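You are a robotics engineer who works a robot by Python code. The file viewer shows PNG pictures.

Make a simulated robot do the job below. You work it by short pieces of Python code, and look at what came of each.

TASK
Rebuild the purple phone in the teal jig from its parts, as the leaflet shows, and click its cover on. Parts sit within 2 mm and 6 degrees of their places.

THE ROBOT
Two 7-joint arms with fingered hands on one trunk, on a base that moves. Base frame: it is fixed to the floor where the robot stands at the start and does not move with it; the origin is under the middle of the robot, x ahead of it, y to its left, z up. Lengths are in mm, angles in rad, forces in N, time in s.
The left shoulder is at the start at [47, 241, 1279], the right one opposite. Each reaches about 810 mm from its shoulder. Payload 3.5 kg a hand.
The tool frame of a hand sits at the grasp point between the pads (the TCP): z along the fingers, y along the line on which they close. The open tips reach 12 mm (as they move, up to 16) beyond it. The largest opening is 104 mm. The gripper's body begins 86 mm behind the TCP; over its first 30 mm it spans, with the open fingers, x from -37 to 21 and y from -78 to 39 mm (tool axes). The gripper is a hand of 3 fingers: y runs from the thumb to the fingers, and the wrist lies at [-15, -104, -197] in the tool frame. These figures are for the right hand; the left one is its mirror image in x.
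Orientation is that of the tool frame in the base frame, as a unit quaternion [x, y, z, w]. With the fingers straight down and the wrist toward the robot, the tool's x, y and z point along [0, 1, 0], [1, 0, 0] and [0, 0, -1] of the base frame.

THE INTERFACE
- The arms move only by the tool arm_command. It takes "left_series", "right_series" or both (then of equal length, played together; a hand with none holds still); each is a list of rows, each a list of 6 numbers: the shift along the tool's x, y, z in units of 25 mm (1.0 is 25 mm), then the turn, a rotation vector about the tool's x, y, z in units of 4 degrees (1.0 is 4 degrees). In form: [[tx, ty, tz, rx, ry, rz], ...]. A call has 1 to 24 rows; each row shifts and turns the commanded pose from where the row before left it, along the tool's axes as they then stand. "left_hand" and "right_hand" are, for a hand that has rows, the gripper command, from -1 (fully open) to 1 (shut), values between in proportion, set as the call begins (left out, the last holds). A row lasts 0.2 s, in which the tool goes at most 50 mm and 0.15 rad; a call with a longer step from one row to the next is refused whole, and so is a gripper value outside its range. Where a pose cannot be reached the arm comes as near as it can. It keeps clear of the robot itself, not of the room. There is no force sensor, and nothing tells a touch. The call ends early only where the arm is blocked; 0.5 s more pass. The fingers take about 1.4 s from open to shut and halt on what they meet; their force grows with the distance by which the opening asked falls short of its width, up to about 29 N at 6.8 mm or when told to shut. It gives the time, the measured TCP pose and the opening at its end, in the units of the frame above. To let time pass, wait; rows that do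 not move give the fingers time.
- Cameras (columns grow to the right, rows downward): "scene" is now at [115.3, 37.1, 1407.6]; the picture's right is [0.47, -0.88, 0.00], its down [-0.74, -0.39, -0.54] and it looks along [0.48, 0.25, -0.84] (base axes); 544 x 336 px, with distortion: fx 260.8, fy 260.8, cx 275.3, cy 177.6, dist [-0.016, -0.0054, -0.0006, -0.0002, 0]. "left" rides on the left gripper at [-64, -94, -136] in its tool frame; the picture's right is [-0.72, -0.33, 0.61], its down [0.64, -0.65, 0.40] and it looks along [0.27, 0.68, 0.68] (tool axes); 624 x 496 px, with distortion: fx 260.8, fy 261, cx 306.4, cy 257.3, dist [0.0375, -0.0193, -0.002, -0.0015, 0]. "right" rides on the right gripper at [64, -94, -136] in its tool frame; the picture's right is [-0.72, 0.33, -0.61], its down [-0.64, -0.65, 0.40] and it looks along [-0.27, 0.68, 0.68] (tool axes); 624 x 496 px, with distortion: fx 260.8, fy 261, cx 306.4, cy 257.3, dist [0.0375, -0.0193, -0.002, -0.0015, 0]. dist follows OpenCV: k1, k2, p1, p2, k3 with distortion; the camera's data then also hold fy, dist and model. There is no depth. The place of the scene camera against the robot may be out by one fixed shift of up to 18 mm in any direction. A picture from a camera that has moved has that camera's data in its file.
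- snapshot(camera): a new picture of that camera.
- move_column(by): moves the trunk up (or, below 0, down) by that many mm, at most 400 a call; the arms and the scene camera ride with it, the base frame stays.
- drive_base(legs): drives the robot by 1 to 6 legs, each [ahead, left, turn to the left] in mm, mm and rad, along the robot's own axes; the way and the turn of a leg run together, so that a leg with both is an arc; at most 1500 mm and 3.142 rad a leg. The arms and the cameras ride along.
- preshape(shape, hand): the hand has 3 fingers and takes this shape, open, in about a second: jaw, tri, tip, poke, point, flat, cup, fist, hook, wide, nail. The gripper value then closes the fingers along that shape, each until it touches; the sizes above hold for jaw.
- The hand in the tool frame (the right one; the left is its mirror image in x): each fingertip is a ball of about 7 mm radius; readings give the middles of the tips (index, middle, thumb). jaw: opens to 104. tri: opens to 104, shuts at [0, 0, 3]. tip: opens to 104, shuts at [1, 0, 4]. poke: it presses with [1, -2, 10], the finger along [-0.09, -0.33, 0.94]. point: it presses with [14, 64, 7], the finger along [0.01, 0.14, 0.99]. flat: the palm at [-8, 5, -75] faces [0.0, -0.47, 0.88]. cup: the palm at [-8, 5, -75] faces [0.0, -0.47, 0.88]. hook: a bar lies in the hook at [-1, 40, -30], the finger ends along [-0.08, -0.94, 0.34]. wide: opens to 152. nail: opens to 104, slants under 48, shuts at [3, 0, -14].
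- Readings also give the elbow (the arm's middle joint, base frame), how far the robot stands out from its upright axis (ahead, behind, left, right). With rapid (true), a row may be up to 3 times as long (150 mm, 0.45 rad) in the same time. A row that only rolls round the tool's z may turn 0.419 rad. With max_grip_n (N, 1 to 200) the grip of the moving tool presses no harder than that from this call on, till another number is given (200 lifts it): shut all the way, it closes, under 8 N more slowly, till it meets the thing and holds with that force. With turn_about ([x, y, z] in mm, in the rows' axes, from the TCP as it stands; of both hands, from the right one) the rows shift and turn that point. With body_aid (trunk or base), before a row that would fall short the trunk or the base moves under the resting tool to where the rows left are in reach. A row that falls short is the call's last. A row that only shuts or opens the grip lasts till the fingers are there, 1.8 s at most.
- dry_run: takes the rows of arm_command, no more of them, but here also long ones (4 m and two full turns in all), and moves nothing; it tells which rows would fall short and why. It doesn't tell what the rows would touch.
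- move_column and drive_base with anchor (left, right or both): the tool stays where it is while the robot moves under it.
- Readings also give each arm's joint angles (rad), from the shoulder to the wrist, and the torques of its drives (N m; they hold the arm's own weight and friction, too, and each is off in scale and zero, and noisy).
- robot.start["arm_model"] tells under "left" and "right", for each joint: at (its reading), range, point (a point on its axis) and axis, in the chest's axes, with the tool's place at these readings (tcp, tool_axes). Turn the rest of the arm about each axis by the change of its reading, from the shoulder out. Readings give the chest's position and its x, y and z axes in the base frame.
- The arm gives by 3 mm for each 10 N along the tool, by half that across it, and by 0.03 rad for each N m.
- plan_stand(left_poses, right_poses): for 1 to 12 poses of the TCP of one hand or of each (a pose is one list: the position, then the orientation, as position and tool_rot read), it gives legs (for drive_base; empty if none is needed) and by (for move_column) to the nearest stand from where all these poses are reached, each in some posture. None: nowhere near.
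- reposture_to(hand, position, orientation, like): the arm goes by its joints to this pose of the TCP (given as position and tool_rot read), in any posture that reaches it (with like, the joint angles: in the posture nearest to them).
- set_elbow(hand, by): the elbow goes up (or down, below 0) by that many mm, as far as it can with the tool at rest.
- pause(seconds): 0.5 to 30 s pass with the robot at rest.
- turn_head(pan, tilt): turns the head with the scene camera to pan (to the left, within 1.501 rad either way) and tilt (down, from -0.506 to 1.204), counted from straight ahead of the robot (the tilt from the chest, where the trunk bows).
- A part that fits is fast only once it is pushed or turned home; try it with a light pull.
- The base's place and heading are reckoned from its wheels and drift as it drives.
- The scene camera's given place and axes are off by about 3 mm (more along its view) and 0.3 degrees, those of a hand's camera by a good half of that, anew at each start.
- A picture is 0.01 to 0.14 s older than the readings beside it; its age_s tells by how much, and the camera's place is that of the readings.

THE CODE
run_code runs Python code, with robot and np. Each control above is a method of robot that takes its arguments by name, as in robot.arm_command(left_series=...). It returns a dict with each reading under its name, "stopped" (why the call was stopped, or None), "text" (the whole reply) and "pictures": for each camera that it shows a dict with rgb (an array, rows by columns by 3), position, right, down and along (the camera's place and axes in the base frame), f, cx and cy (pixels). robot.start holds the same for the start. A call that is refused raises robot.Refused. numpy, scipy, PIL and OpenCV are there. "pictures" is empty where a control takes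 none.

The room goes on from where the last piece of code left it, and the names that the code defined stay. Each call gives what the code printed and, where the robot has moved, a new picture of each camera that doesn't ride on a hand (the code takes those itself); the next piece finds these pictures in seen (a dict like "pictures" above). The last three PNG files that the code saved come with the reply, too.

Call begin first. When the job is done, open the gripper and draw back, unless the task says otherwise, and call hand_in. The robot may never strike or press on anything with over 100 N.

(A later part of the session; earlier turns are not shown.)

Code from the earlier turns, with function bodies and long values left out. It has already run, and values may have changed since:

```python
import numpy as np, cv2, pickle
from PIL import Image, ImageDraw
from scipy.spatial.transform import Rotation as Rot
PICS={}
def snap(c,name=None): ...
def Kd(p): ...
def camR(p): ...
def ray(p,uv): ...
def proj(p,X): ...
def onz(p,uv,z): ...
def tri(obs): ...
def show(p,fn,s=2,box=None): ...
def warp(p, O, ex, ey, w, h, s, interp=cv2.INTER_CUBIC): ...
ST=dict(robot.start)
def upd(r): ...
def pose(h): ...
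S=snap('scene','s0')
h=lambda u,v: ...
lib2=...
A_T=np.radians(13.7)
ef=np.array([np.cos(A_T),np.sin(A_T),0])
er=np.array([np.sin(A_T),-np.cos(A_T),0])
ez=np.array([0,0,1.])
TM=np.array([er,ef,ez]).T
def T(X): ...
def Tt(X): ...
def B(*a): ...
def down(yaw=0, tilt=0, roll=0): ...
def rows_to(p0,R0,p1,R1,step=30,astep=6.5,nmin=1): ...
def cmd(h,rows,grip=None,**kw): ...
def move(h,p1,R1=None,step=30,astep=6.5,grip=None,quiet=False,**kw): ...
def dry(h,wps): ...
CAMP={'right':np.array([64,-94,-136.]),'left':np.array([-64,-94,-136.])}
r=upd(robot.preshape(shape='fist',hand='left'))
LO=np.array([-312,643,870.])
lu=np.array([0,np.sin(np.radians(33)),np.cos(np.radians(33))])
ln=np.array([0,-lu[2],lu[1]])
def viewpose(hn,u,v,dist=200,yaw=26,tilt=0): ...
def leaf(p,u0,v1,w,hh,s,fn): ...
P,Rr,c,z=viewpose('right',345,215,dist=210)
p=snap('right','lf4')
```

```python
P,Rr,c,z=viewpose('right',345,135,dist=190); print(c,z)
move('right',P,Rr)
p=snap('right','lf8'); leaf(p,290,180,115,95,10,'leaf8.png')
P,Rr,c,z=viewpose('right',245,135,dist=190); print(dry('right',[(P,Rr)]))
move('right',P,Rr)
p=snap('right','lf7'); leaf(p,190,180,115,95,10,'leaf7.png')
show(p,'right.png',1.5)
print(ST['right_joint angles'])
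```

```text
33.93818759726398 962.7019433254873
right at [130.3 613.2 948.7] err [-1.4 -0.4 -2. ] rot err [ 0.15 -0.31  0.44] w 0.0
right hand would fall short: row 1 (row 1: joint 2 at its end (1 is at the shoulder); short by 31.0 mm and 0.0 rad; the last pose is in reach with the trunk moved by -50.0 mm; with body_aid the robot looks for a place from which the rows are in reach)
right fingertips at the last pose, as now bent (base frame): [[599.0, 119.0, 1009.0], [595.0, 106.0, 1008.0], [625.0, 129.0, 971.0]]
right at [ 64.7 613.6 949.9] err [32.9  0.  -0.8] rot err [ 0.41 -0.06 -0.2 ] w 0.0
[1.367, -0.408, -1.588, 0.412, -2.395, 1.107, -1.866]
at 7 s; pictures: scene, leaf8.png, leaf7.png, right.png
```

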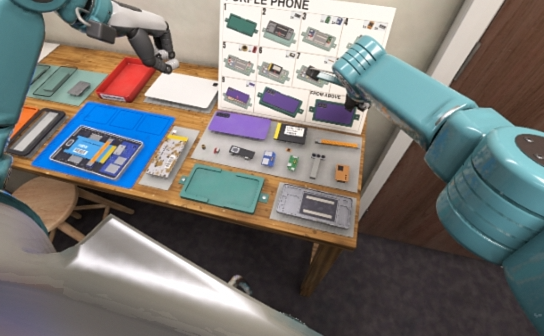

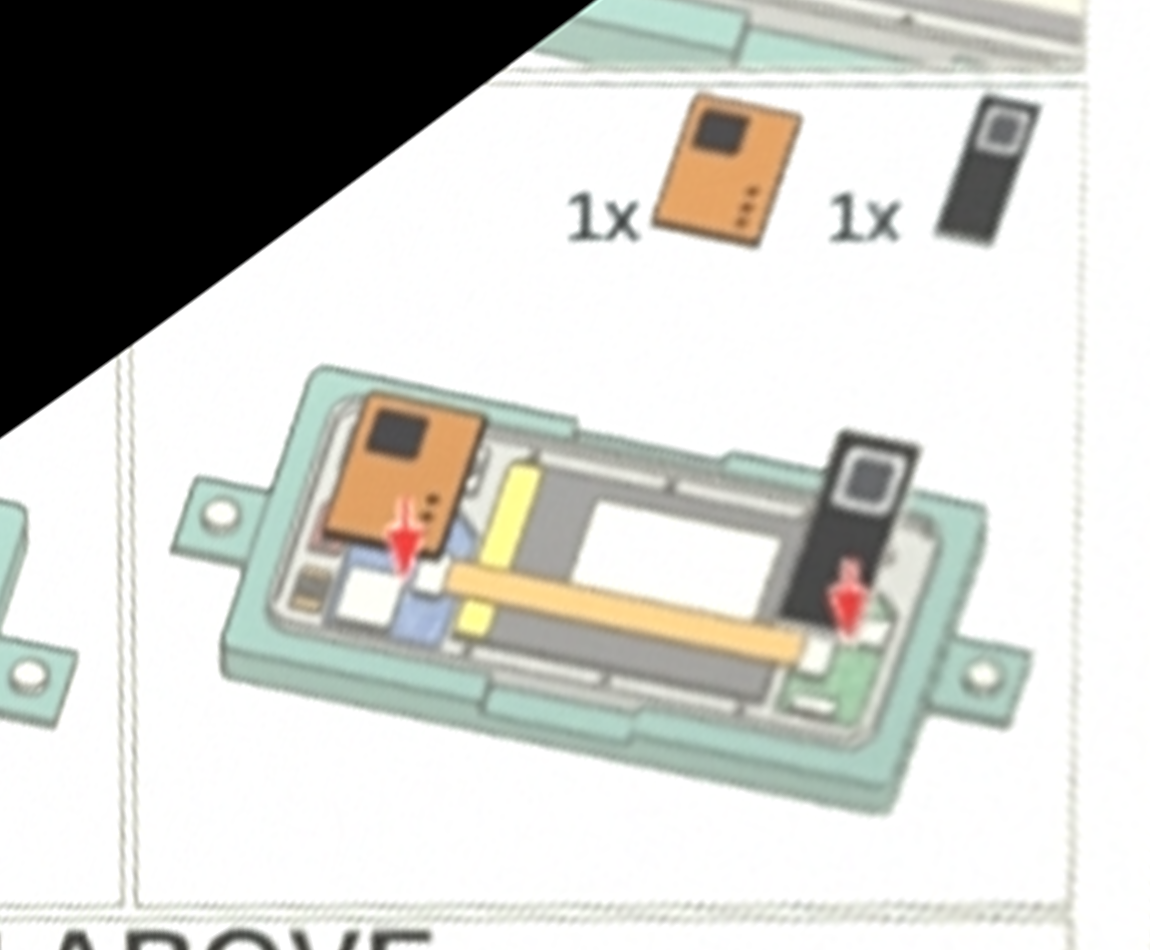

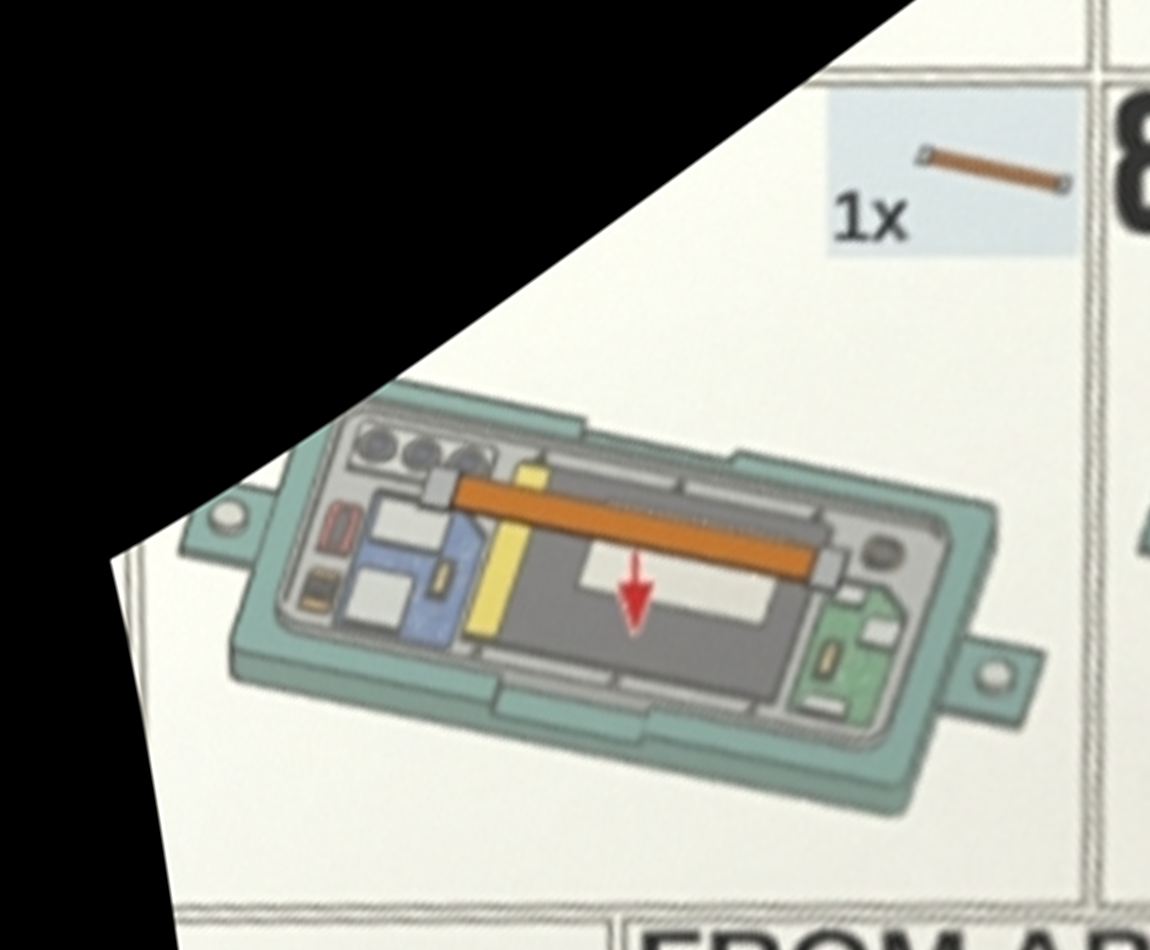

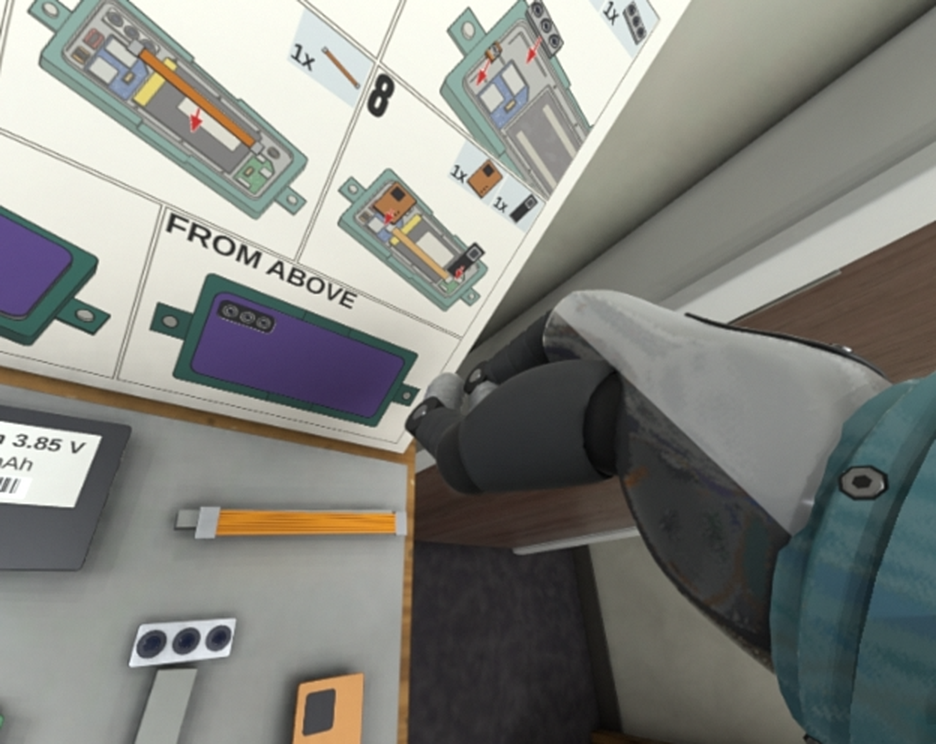

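```python
move('right',B(170,520,1050),down(0))
for nm,u,v in[('3',240,210),('2',150,210),('6',150,130),('5',55,130)]:
    P,Rr,c,z=viewpose('left',u,v,dist=195); print(nm,T(P),round(c),round(z),dry('left',[(P,Rr)]).split('\n')[0])
```

```text
right at [ 169.4  519.2 1048.3] err [-0.6 -0.8 -1.7] rot err [-0.07  0.09  0.27] w 0.0
3 [-170.7  650.3 1016.3] 39 1028 every row is in reach
2 [-260.7  650.3 1016.3] 39 1028 every row is in reach
6 [-260.7  606.7  949.2] 39 961 every row is in reach
5 [-355.7  606.7  949.2] 39 961 every row is in reach
at 9 s; pictures: scene
```

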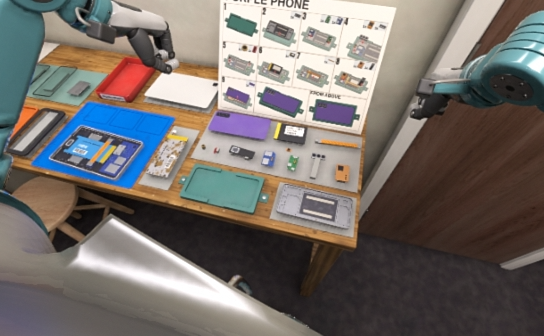

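```python
P,Rr,c,z=viewpose('left',245,222,dist=195); move('left',P,Rr)
p=snap('left','lf3'); leaf(p,195,270,110,95,10,'leaf3.png')
P,Rr,c,z=viewpose('left',148,222,dist=195); move('left',P,Rr)
p=snap('left','lf2'); leaf(p,95,270,110,95,10,'leaf2.png')
```

```text
left at [-164.   656.2 1027. ] err [ 1.8 -0.6  0.6] rot err [-0.34  0.13  0.14] w 0.2
left at [-265.2  658.3 1025.6] err [-2.5  1.5 -0.8] rot err [ 0.36 -0.29  0.09] w 0.2
at 12 s; pictures: scene, leaf3.png, leaf2.png
```

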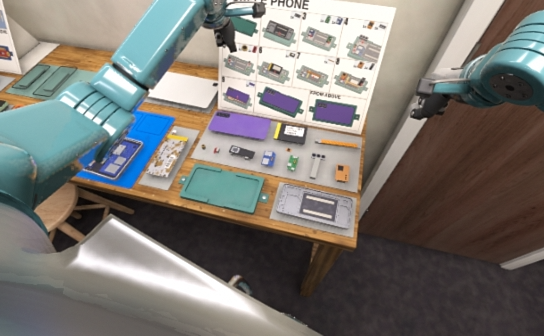

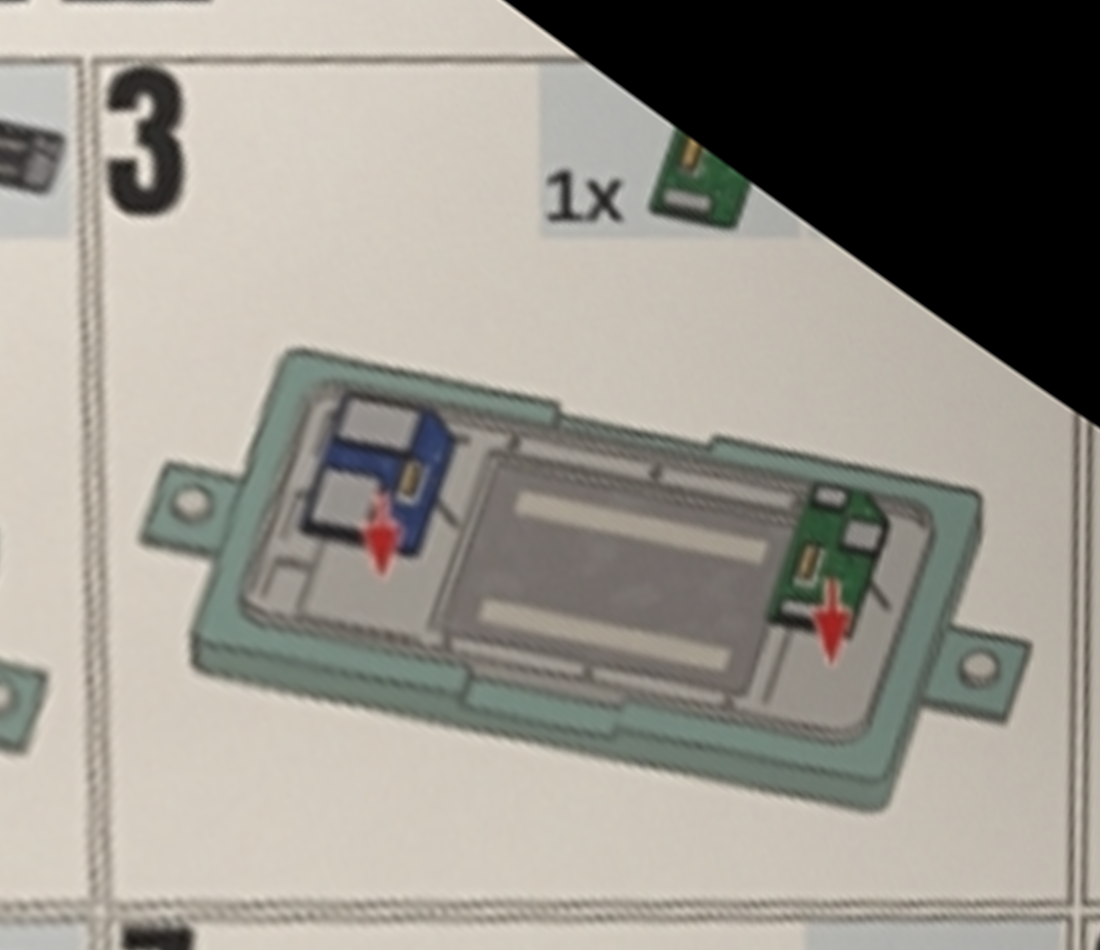

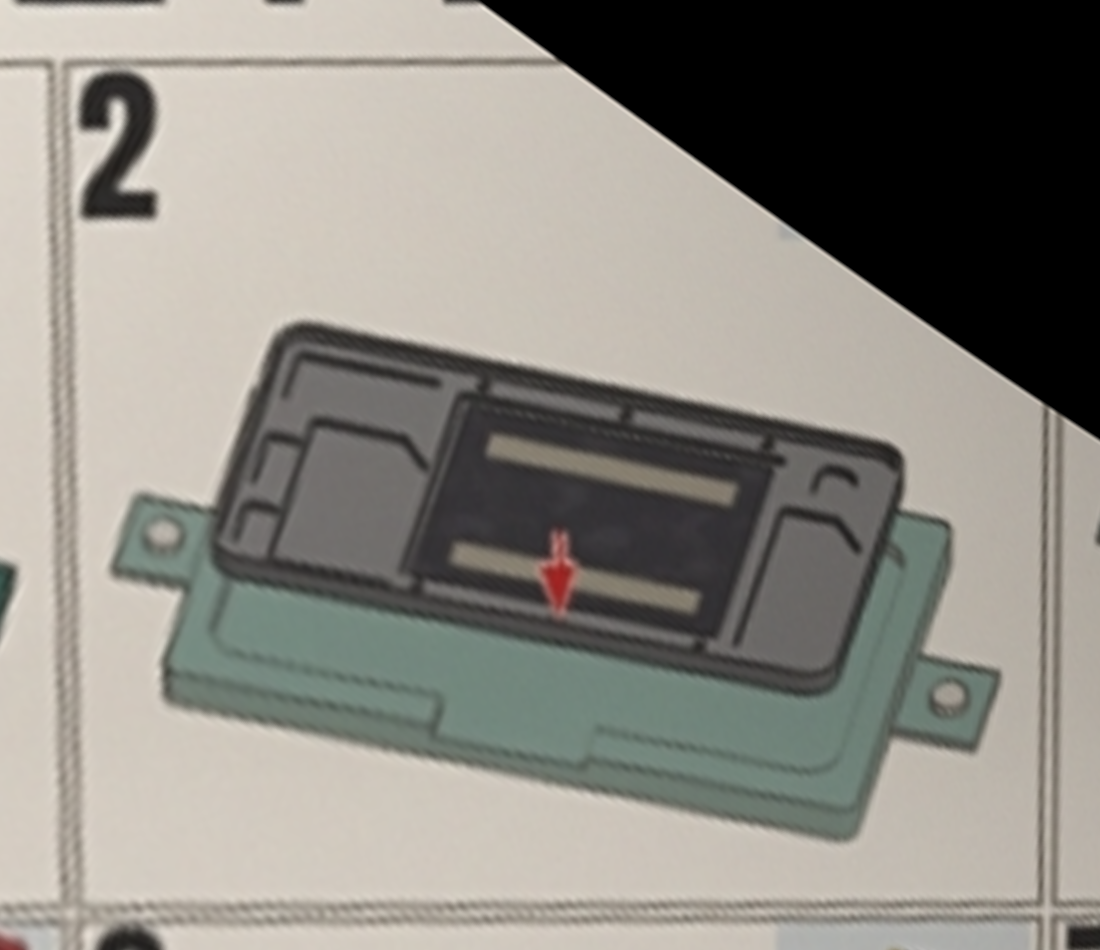

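```python
P,Rr,c,z=viewpose('left',148,137,dist=195); move('left',P,Rr)
p=snap('left','lf6'); leaf(p,95,182,110,95,10,'leaf6.png')
P,Rr,c,z=viewpose('left',50,137,dist=195); move('left',P,Rr)
p=snap('left','lf5'); leaf(p,-3,182,110,95,10,'leaf5.png'); leaf(p,-3,97,110,95,10,'leaf9.png')
```

```text
left at [-261.9  608.   957.8] err [ 0.8 -2.5  2.7] rot err [ 0.22  0.27 -0.37] w 0.2
left at [-361.1  611.8  953.1] err [-0.3  1.3 -2. ] rot err [-0.48 -0.05 -0.01] w 0.2
at 15 s; pictures: scene, leaf6.png, leaf5.png, leaf9.png
```

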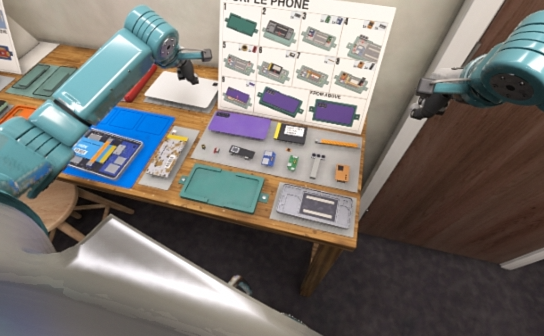

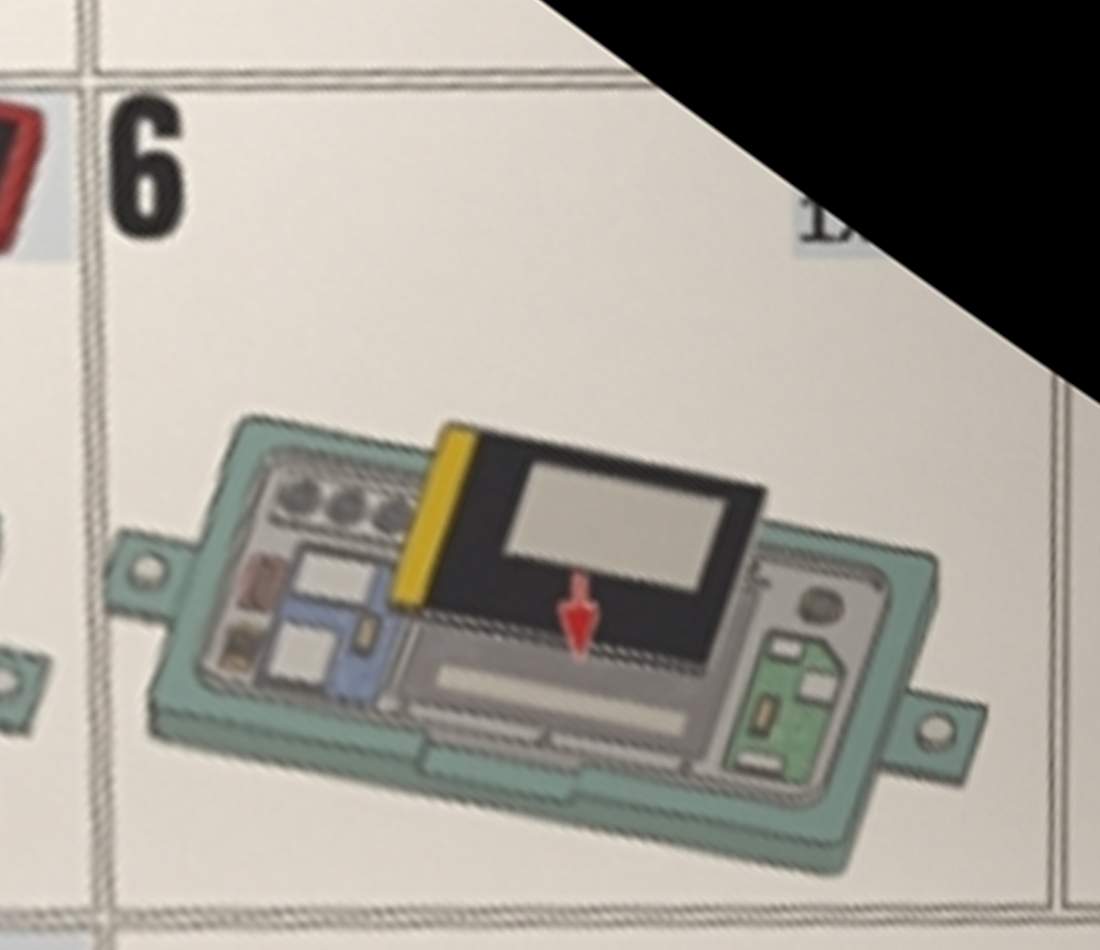

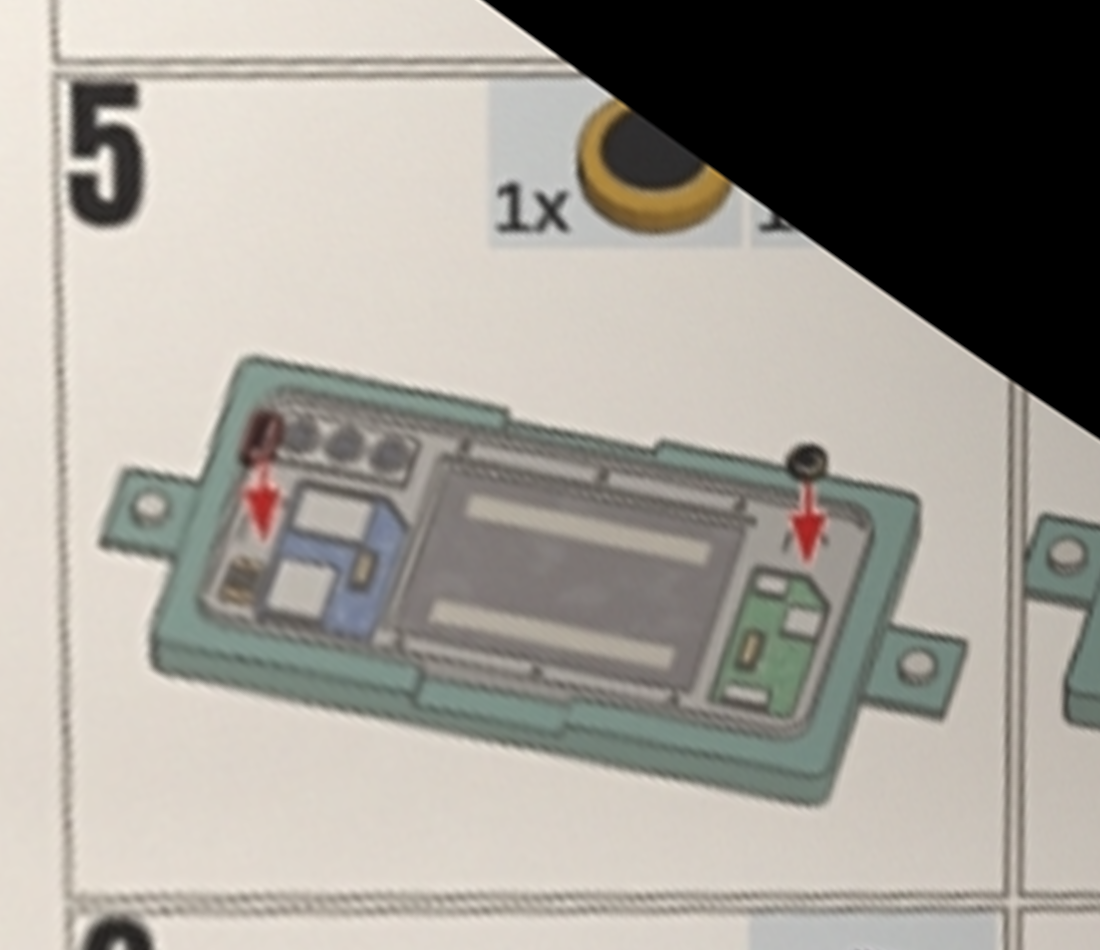

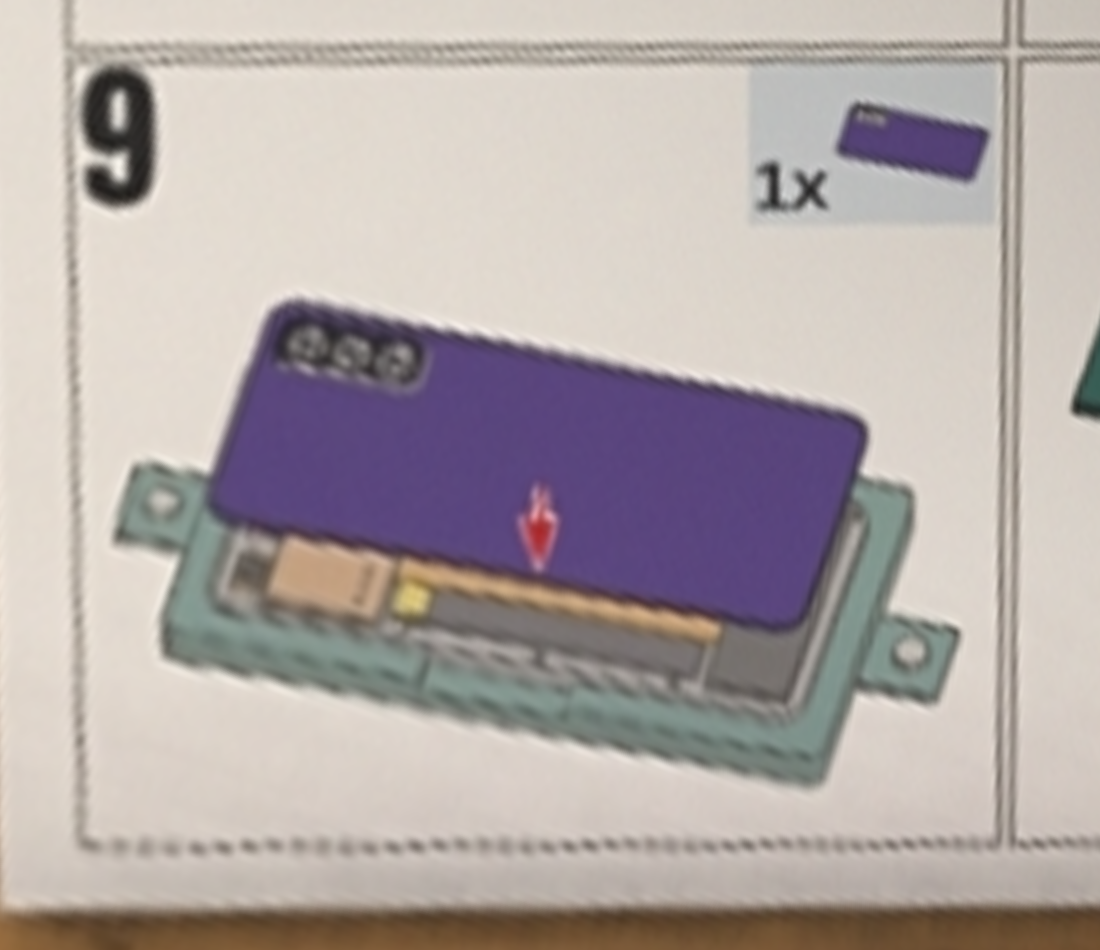

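```python
move('left',B(-360,520,1030),down(10))
lib3=r'''
from scipy.optimize import least_squares
AM=robot.start['arm_model']
def fk(h,q,full=False):
    m=AM[h]; R=np.eye(3); t=np.zeros(3); pts=[];axs=[]
    for i in range(7):
        a=np.array(m['axis'][i],float); a/=np.linalg.norm(a); p=np.array(m['point'][i],float)
        pts.append(R@p+t); axs.append(R@a)
        Ri=Rot.from_rotvec(a*(q[i]-m['at'][i])).as_matrix()
        t=t+R@(p-Ri@p); R=R@Ri
    P=R@np.array(m['tcp'])+t; M=R@np.array(m['tool_axes']).T
    return (P,M,np.array(pts),np.array(axs)) if full else (P,M)
def chest():
    return np.array(ST['chest position'],float),np.array(ST['chest axes'],float).T
def ik(h,P,R,q0,ch=None,margin=0.05,iters=60):
    c,C=ch if ch is not None else chest()
    Pt=C.T@(np.array(P)-c); Mt=C.T@R.as_matrix()
    rg=np.array(AM[h]['range']); lo=rg[:,0]+margin; hi=rg[:,1]-margin
    q=np.clip(np.array(q0,float),lo,hi)
    for it in range(iters):
        p,M,pts,axs=fk(h,q,True)
        e=np.r_[Pt-p,200*Rot.from_matrix(Mt@M.T).as_rotvec()]
        if np.linalg.norm(e)<0.3: break
        J=np.r_[np.cross(axs,p-pts).T,200*axs.T]
        free=np.ones(7,bool)
        for k in range(3):
            Jf=J*free
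            dq=Jf.T@np.linalg.solve(Jf@Jf.T+50*np.eye(6),e)
            bad=((q<=lo+1e-6)&(dq<0))|((q>=hi-1e-6)&(dq>0))
            if not bad.any(): break
            free&=~bad
        dq*=min(1,0.4/np.abs(dq).max())
        q=np.clip(q+dq,lo,hi)
    return q,np.linalg.norm(e),c+C@pts[3]
'''
open('lib3.py','w').write(lib3); exec(lib3)
for hn in('left','right'):
    c,C=chest(); p,M=fk(hn,ST[hn+'_joint angles']); print(hn,c+C@p-ST[hn+'_position'])
def yawrange(hn,P,ch,q0):
    out=[]
    qs,e,_=ik(hn,P,down(0),q0,ch)
    if e>1: return None
    for sg in(-1,1):
        q=qs;y=0
        while abs(y)<200:
            q2,e,el=ik(hn,P,down(y+sg*10),q,ch)
            if e>1: break
            q=q2;y+=sg*10
        out.append(y)
    return out
c0,C0=chest()
Rz=Rot.from_euler('z',A_T).as_matrix()
cands={'now':(c0,C0),'A':(B(-150,0,0)+Rz@c0,Rz@C0),'B':(B(-150,-60,0)+Rz@c0,Rz@C0),'C':(B(-100,-30,-80)+Rz@c0,Rz@C0)}
for k,ch in cands.items():
    for hn in('left','right'):
        print(k,hn,[yawrange(hn,B(x,y,895),ch,AM[hn]['at']) for x,y in[(-265,405),(-135,405),(-285,510),(-50,510),(75,500),(20,400),(-215,605),(50,595)]])
print([T(x) for x in onz(S,[h(480,565),h(610,590)],0)], [T(x) for x in onz(S,[h(268,423),h(165,478)],0)], [T(x) for x in onz(S,[h(155,395),h(95,470)],450)])
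```

```text
left at [-357.4  518.9 1028.6] err [ 2.6 -1.1 -1.4] rot err [ 0.49 -0.02 -0.13] w 0.2
left [ 0.17527065  1.36942581 -0.66604352]
right [ 0.21928155 -1.12573045 -0.42561846]
now left [[-200, 110], [-200, 80], [-200, 200], [-200, 80], [-140, 60], [-200, 50], [-100, 120], [-100, 50]]
now right [None, None, None, [-10, 40], [-60, 40], [-70, 60], None, [-10, 20]]
A left [[-200, 70], [-200, 50], [-130, 90], [-100, 20], None, [-120, 0], [-70, 50], None]
A right [[-30, 80], [-200, 80], [-10, 50], [-110, 50], [-160, 40], [-200, 0], [-10, 30], [-90, 30]]
B left [[-200, 80], [-140, 80], [-90, 90], [-60, 0], None, [-100, 0], [-30, 20], None]
B right [[-20, 60], [-100, 60], None, [-80, 40], [-110, 30], [-200, 50], None, [-50, 20]]
C left [[-200, 60], [-200, 40], [-130, 80], [-100, 50], None, [-140, 30], [-70, 60], None]
C right [[-10, 70], [-90, 70], None, [-90, 50], [-140, 40], [-200, 60], None, [-70, 30]]
[array([-250.8,  337.8,    0. ]), array([ 82.7, 360.5,   0. ])] [array([-989.2,  562.5,    0. ]), array([-1184.4,   336.3,     0. ])] [array([-943.4,  419.5,  450. ]), array([-953.5,  246. ,  450. ])]
at 16 s; pictures: scene
```

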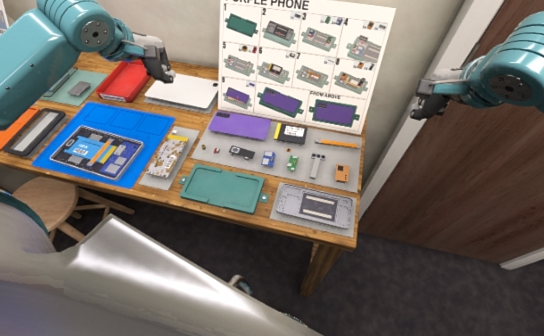

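```python
lib4=r'''
CMD={}
def sync(h): CMD[h]=pose(h)
def go(h,p1,R1=None,step=30,astep=6.5,grip=None,quiet=False,nmin=1,**kw):
    # p1 in table axes; absolute commanded pose
    p0,R0=CMD[h]; p1=B(p1)
    if R1 is None: R1=R0
    r=cmd(h,rows_to(p0,R0,p1,R1,step,astep,nmin),grip,**kw)
    CMD[h]=(p1,R1)
    p,R=pose(h)
    if 'short' in r['text'] or r.get('stopped'): print('!!',r['text'][:400]); 
    if not quiet: print(h,'at',T(p),'err',T(p-p1),'rot err',np.round(np.degrees((R*R1.inv()).as_rotvec())@TM,2),'w',ST[h+'_grip_width'])
    return r
def shot(c,name):
    p=snap(c,None)
    p['cmd']={h:(CMD[h][0].copy(),CMD[h][1].as_quat()) for h in CMD}
    p['st']={k:v for k,v in ST.items() if k not in('text','arm_model','pictures')}
    PICS[name]=p; pickle.dump(p,open(f'pic_{name}.pkl','wb'))
    return p
def top(p,x0,x1,y0,y1,z,s,fn=None):
    im=warp(p,B(x0,y1,z),er,-ef,x1-x0,y1-y0,s)
    if fn: Image.fromarray(im).save(fn)
    return im
'''
open('lib4.py','w').write(lib4); exec(lib4)
sync('left');sync('right')
def camgo(hn,x,y,z,yaw=0,tilt=0,**kw):
    Rr=down(yaw,tilt); P=B(x,y,z)-Rr.apply(CAMP[hn]); return go(hn,Tt(P),Rr,**kw)
k=0
for x,y,yaw in[(-290,480,0),(-220,480,0),(-150,480,0),(-80,480,0),(-10,480,0)]:
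    camgo('left',x,y,1055,yaw); shot('left',f'a{k}'); k+=1
show(PICS['a0'],'a.png',2);show(PICS['a2'],'b.png',2);show(PICS['a4'],'c.png',2)
```

```text
left at [-355.9  574.1  919.6] err [-1.9  0.1  0.6] rot err [-0.23  0.11  0.43] w 0.2
left at [-285.8  574.5  922.2] err [-1.8  0.5  3.2] rot err [-0.07  0.09  0.52] w 0.2
left at [-214.6  576.7  920.8] err [-0.6  2.7  1.8] rot err [-0.07  0.09  0.52] w 0.2
left at [-145.1  576.6  922.2] err [-1.1  2.6  3.2] rot err [-0.07  0.09  0.52] w 0.2
left at [-76.1 574.  919.9] err [-2.1 -0.   0.9] rot err [-0.14  0.18  0.59] w 0.2
at 22 s; pictures: scene, a.png, b.png, c.png
```

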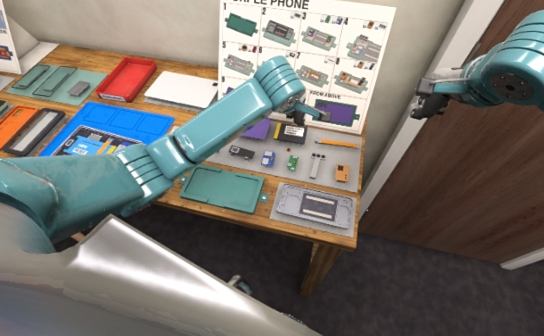

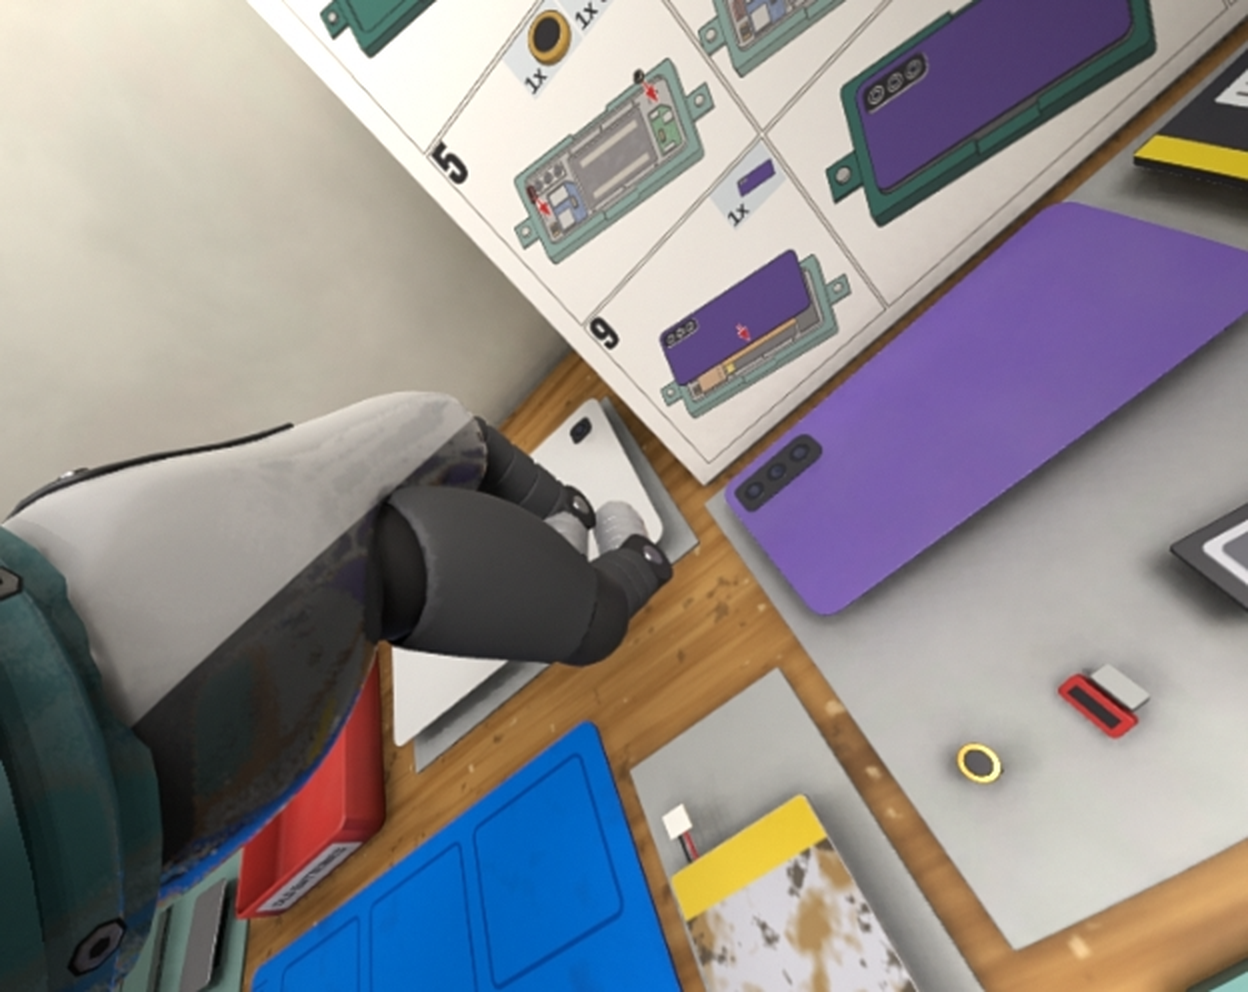

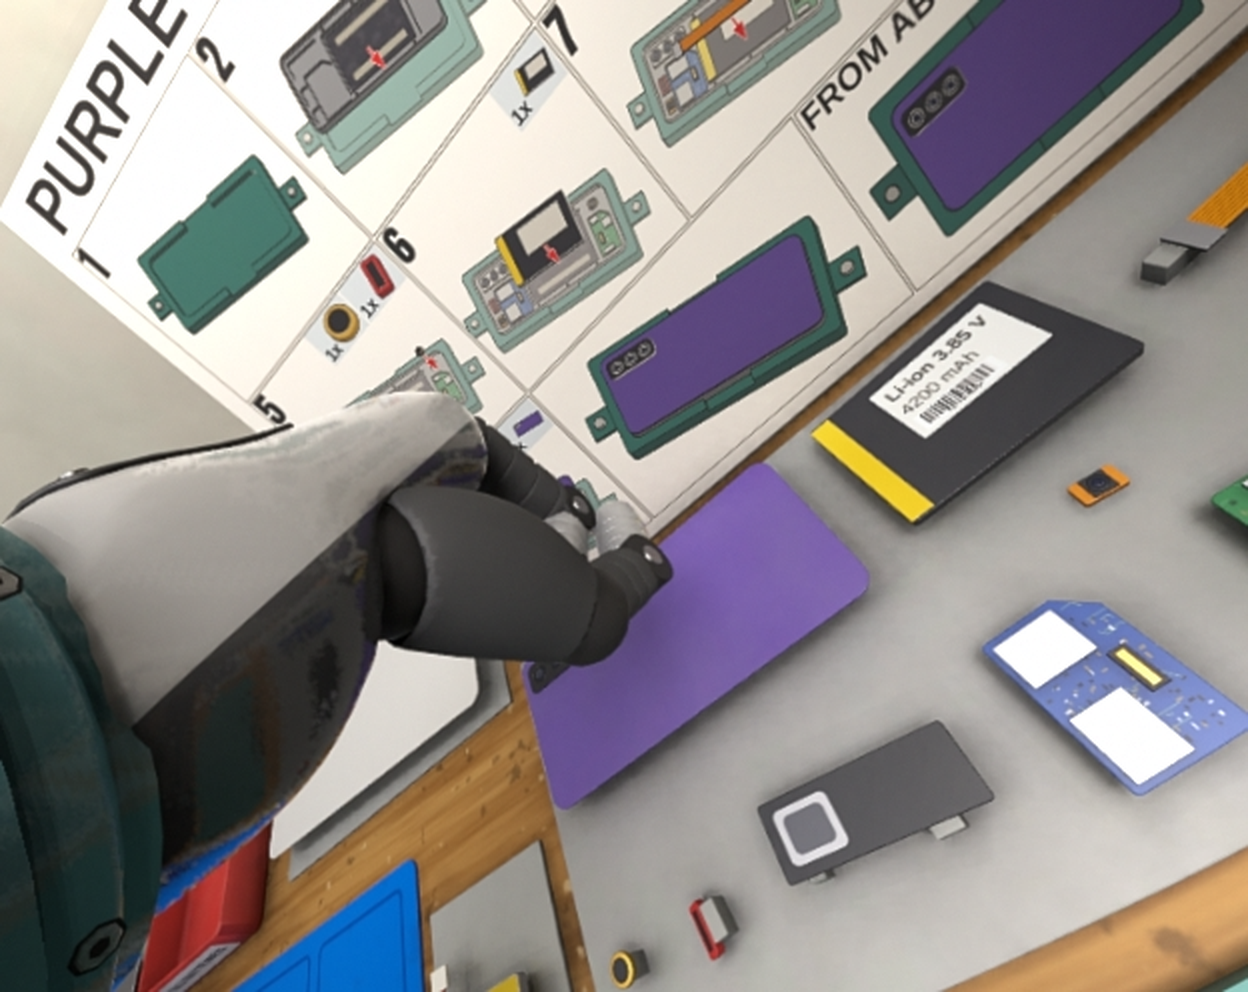

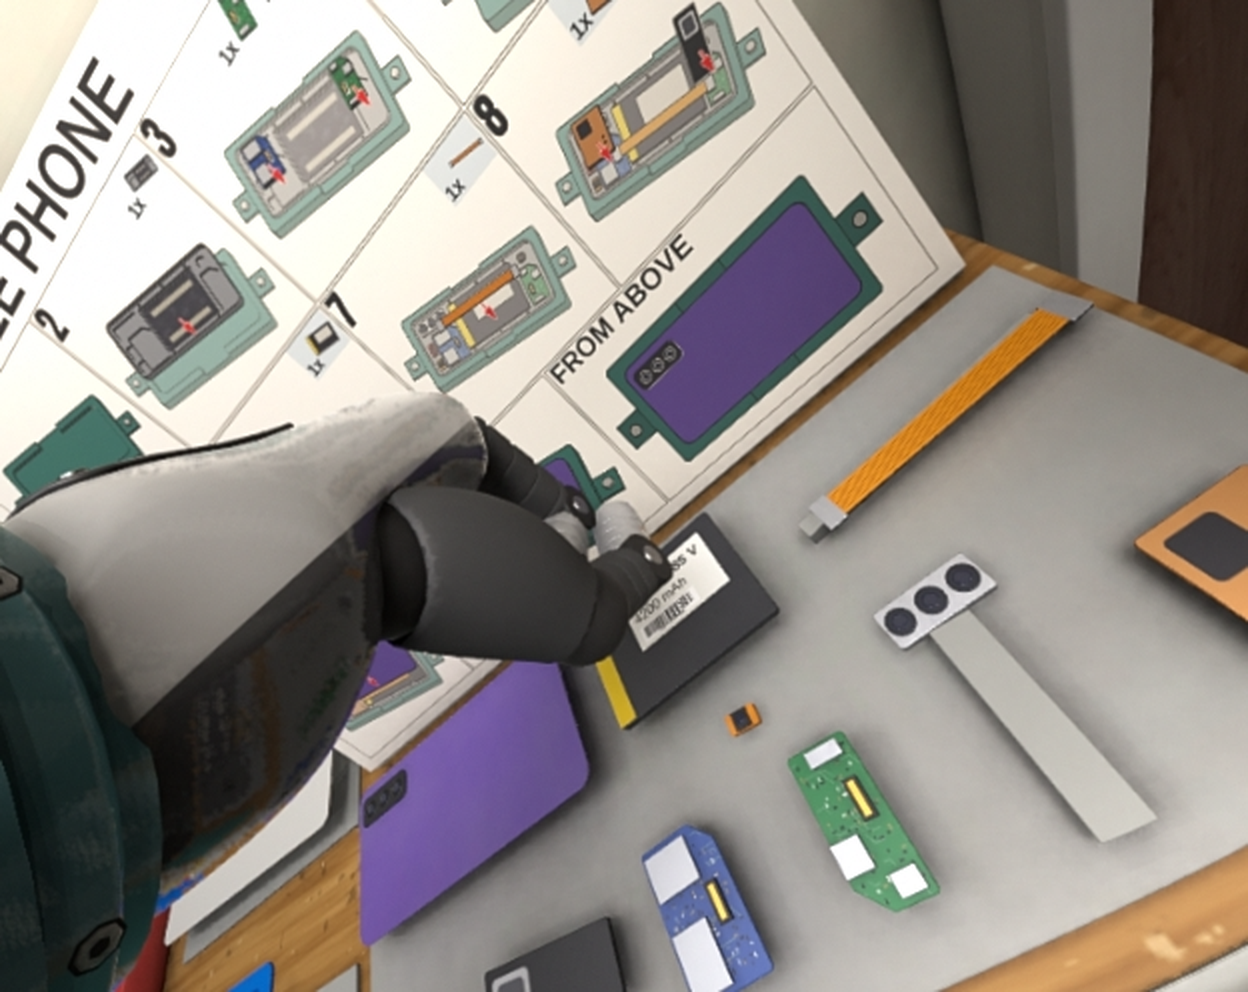

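```python
for x,y,yaw in[(60,480,0),(70,400,0),(0,400,0),(-70,400,0),(-140,400,0),(-210,400,0),(-280,400,0)]:
    Rr=down(yaw); P=B(x,y,1055)-Rr.apply(CAMP['left']); t=dry('left',[(P,Rr)])
    if 'every row' not in t: print(x,y,t); continue
    camgo('left',x,y,1055,yaw); shot('left',f'a{k}'); print(k,ST['left_joint angles']); k+=1
show(PICS['a5'],'a.png',2);show(PICS['a7'],'b.png',2);show(PICS['a9'],'c.png',2)
```

```text
left at [ -5.6 574.9 919.8] err [-1.6  0.9  0.8] rot err [-0.23  0.11  0.52] w 0.2
5 [0.668, 0.215, -0.639, 1.576, 0.033, -1.51, 0.843]
left at [  1.6 496.9 918.2] err [-4.4  2.9 -0.8] rot err [-0.16  0.02  0.52] w 0.2
6 [0.506, 0.222, -0.702, 1.861, -0.073, -1.665, 0.923]
left at [-65.7 494.7 920.2] err [-1.7  0.7  1.2] rot err [-0.23  0.11  0.52] w 0.2
7 [0.415, 0.405, -0.599, 2.007, 0.04, -1.632, 0.888]
left at [-136.5  494.2  922.3] err [-2.5  0.2  3.3] rot err [-0.23  0.11  0.43] w 0.2
8 [0.293, 0.579, -0.45, 2.107, 0.168, -1.555, 0.845]
left at [-206.4  495.1  919.8] err [-2.4  1.1  0.8] rot err [-0.23  0.11  0.52] w 0.2
9 [0.15, 0.773, -0.288, 2.14, 0.325, -1.415, 0.824]
left at [-275.1  493.6  919.3] err [-1.1 -0.4  0.3] rot err [-0.23  0.11  0.52] w 0.2
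10 [-0.047, 0.934, -0.086, 2.108, 0.478, -1.232, 0.77]
left at [-346.2  495.3  919.5] err [-2.2  1.3  0.5] rot err [-0.25 -0.05  0.52] w 0.2
11 [-0.288, 1.047, 0.159, 2.018, 0.651, -1.038, 0.66]
at 29 s; pictures: scene, a.png, b.png, c.png
```

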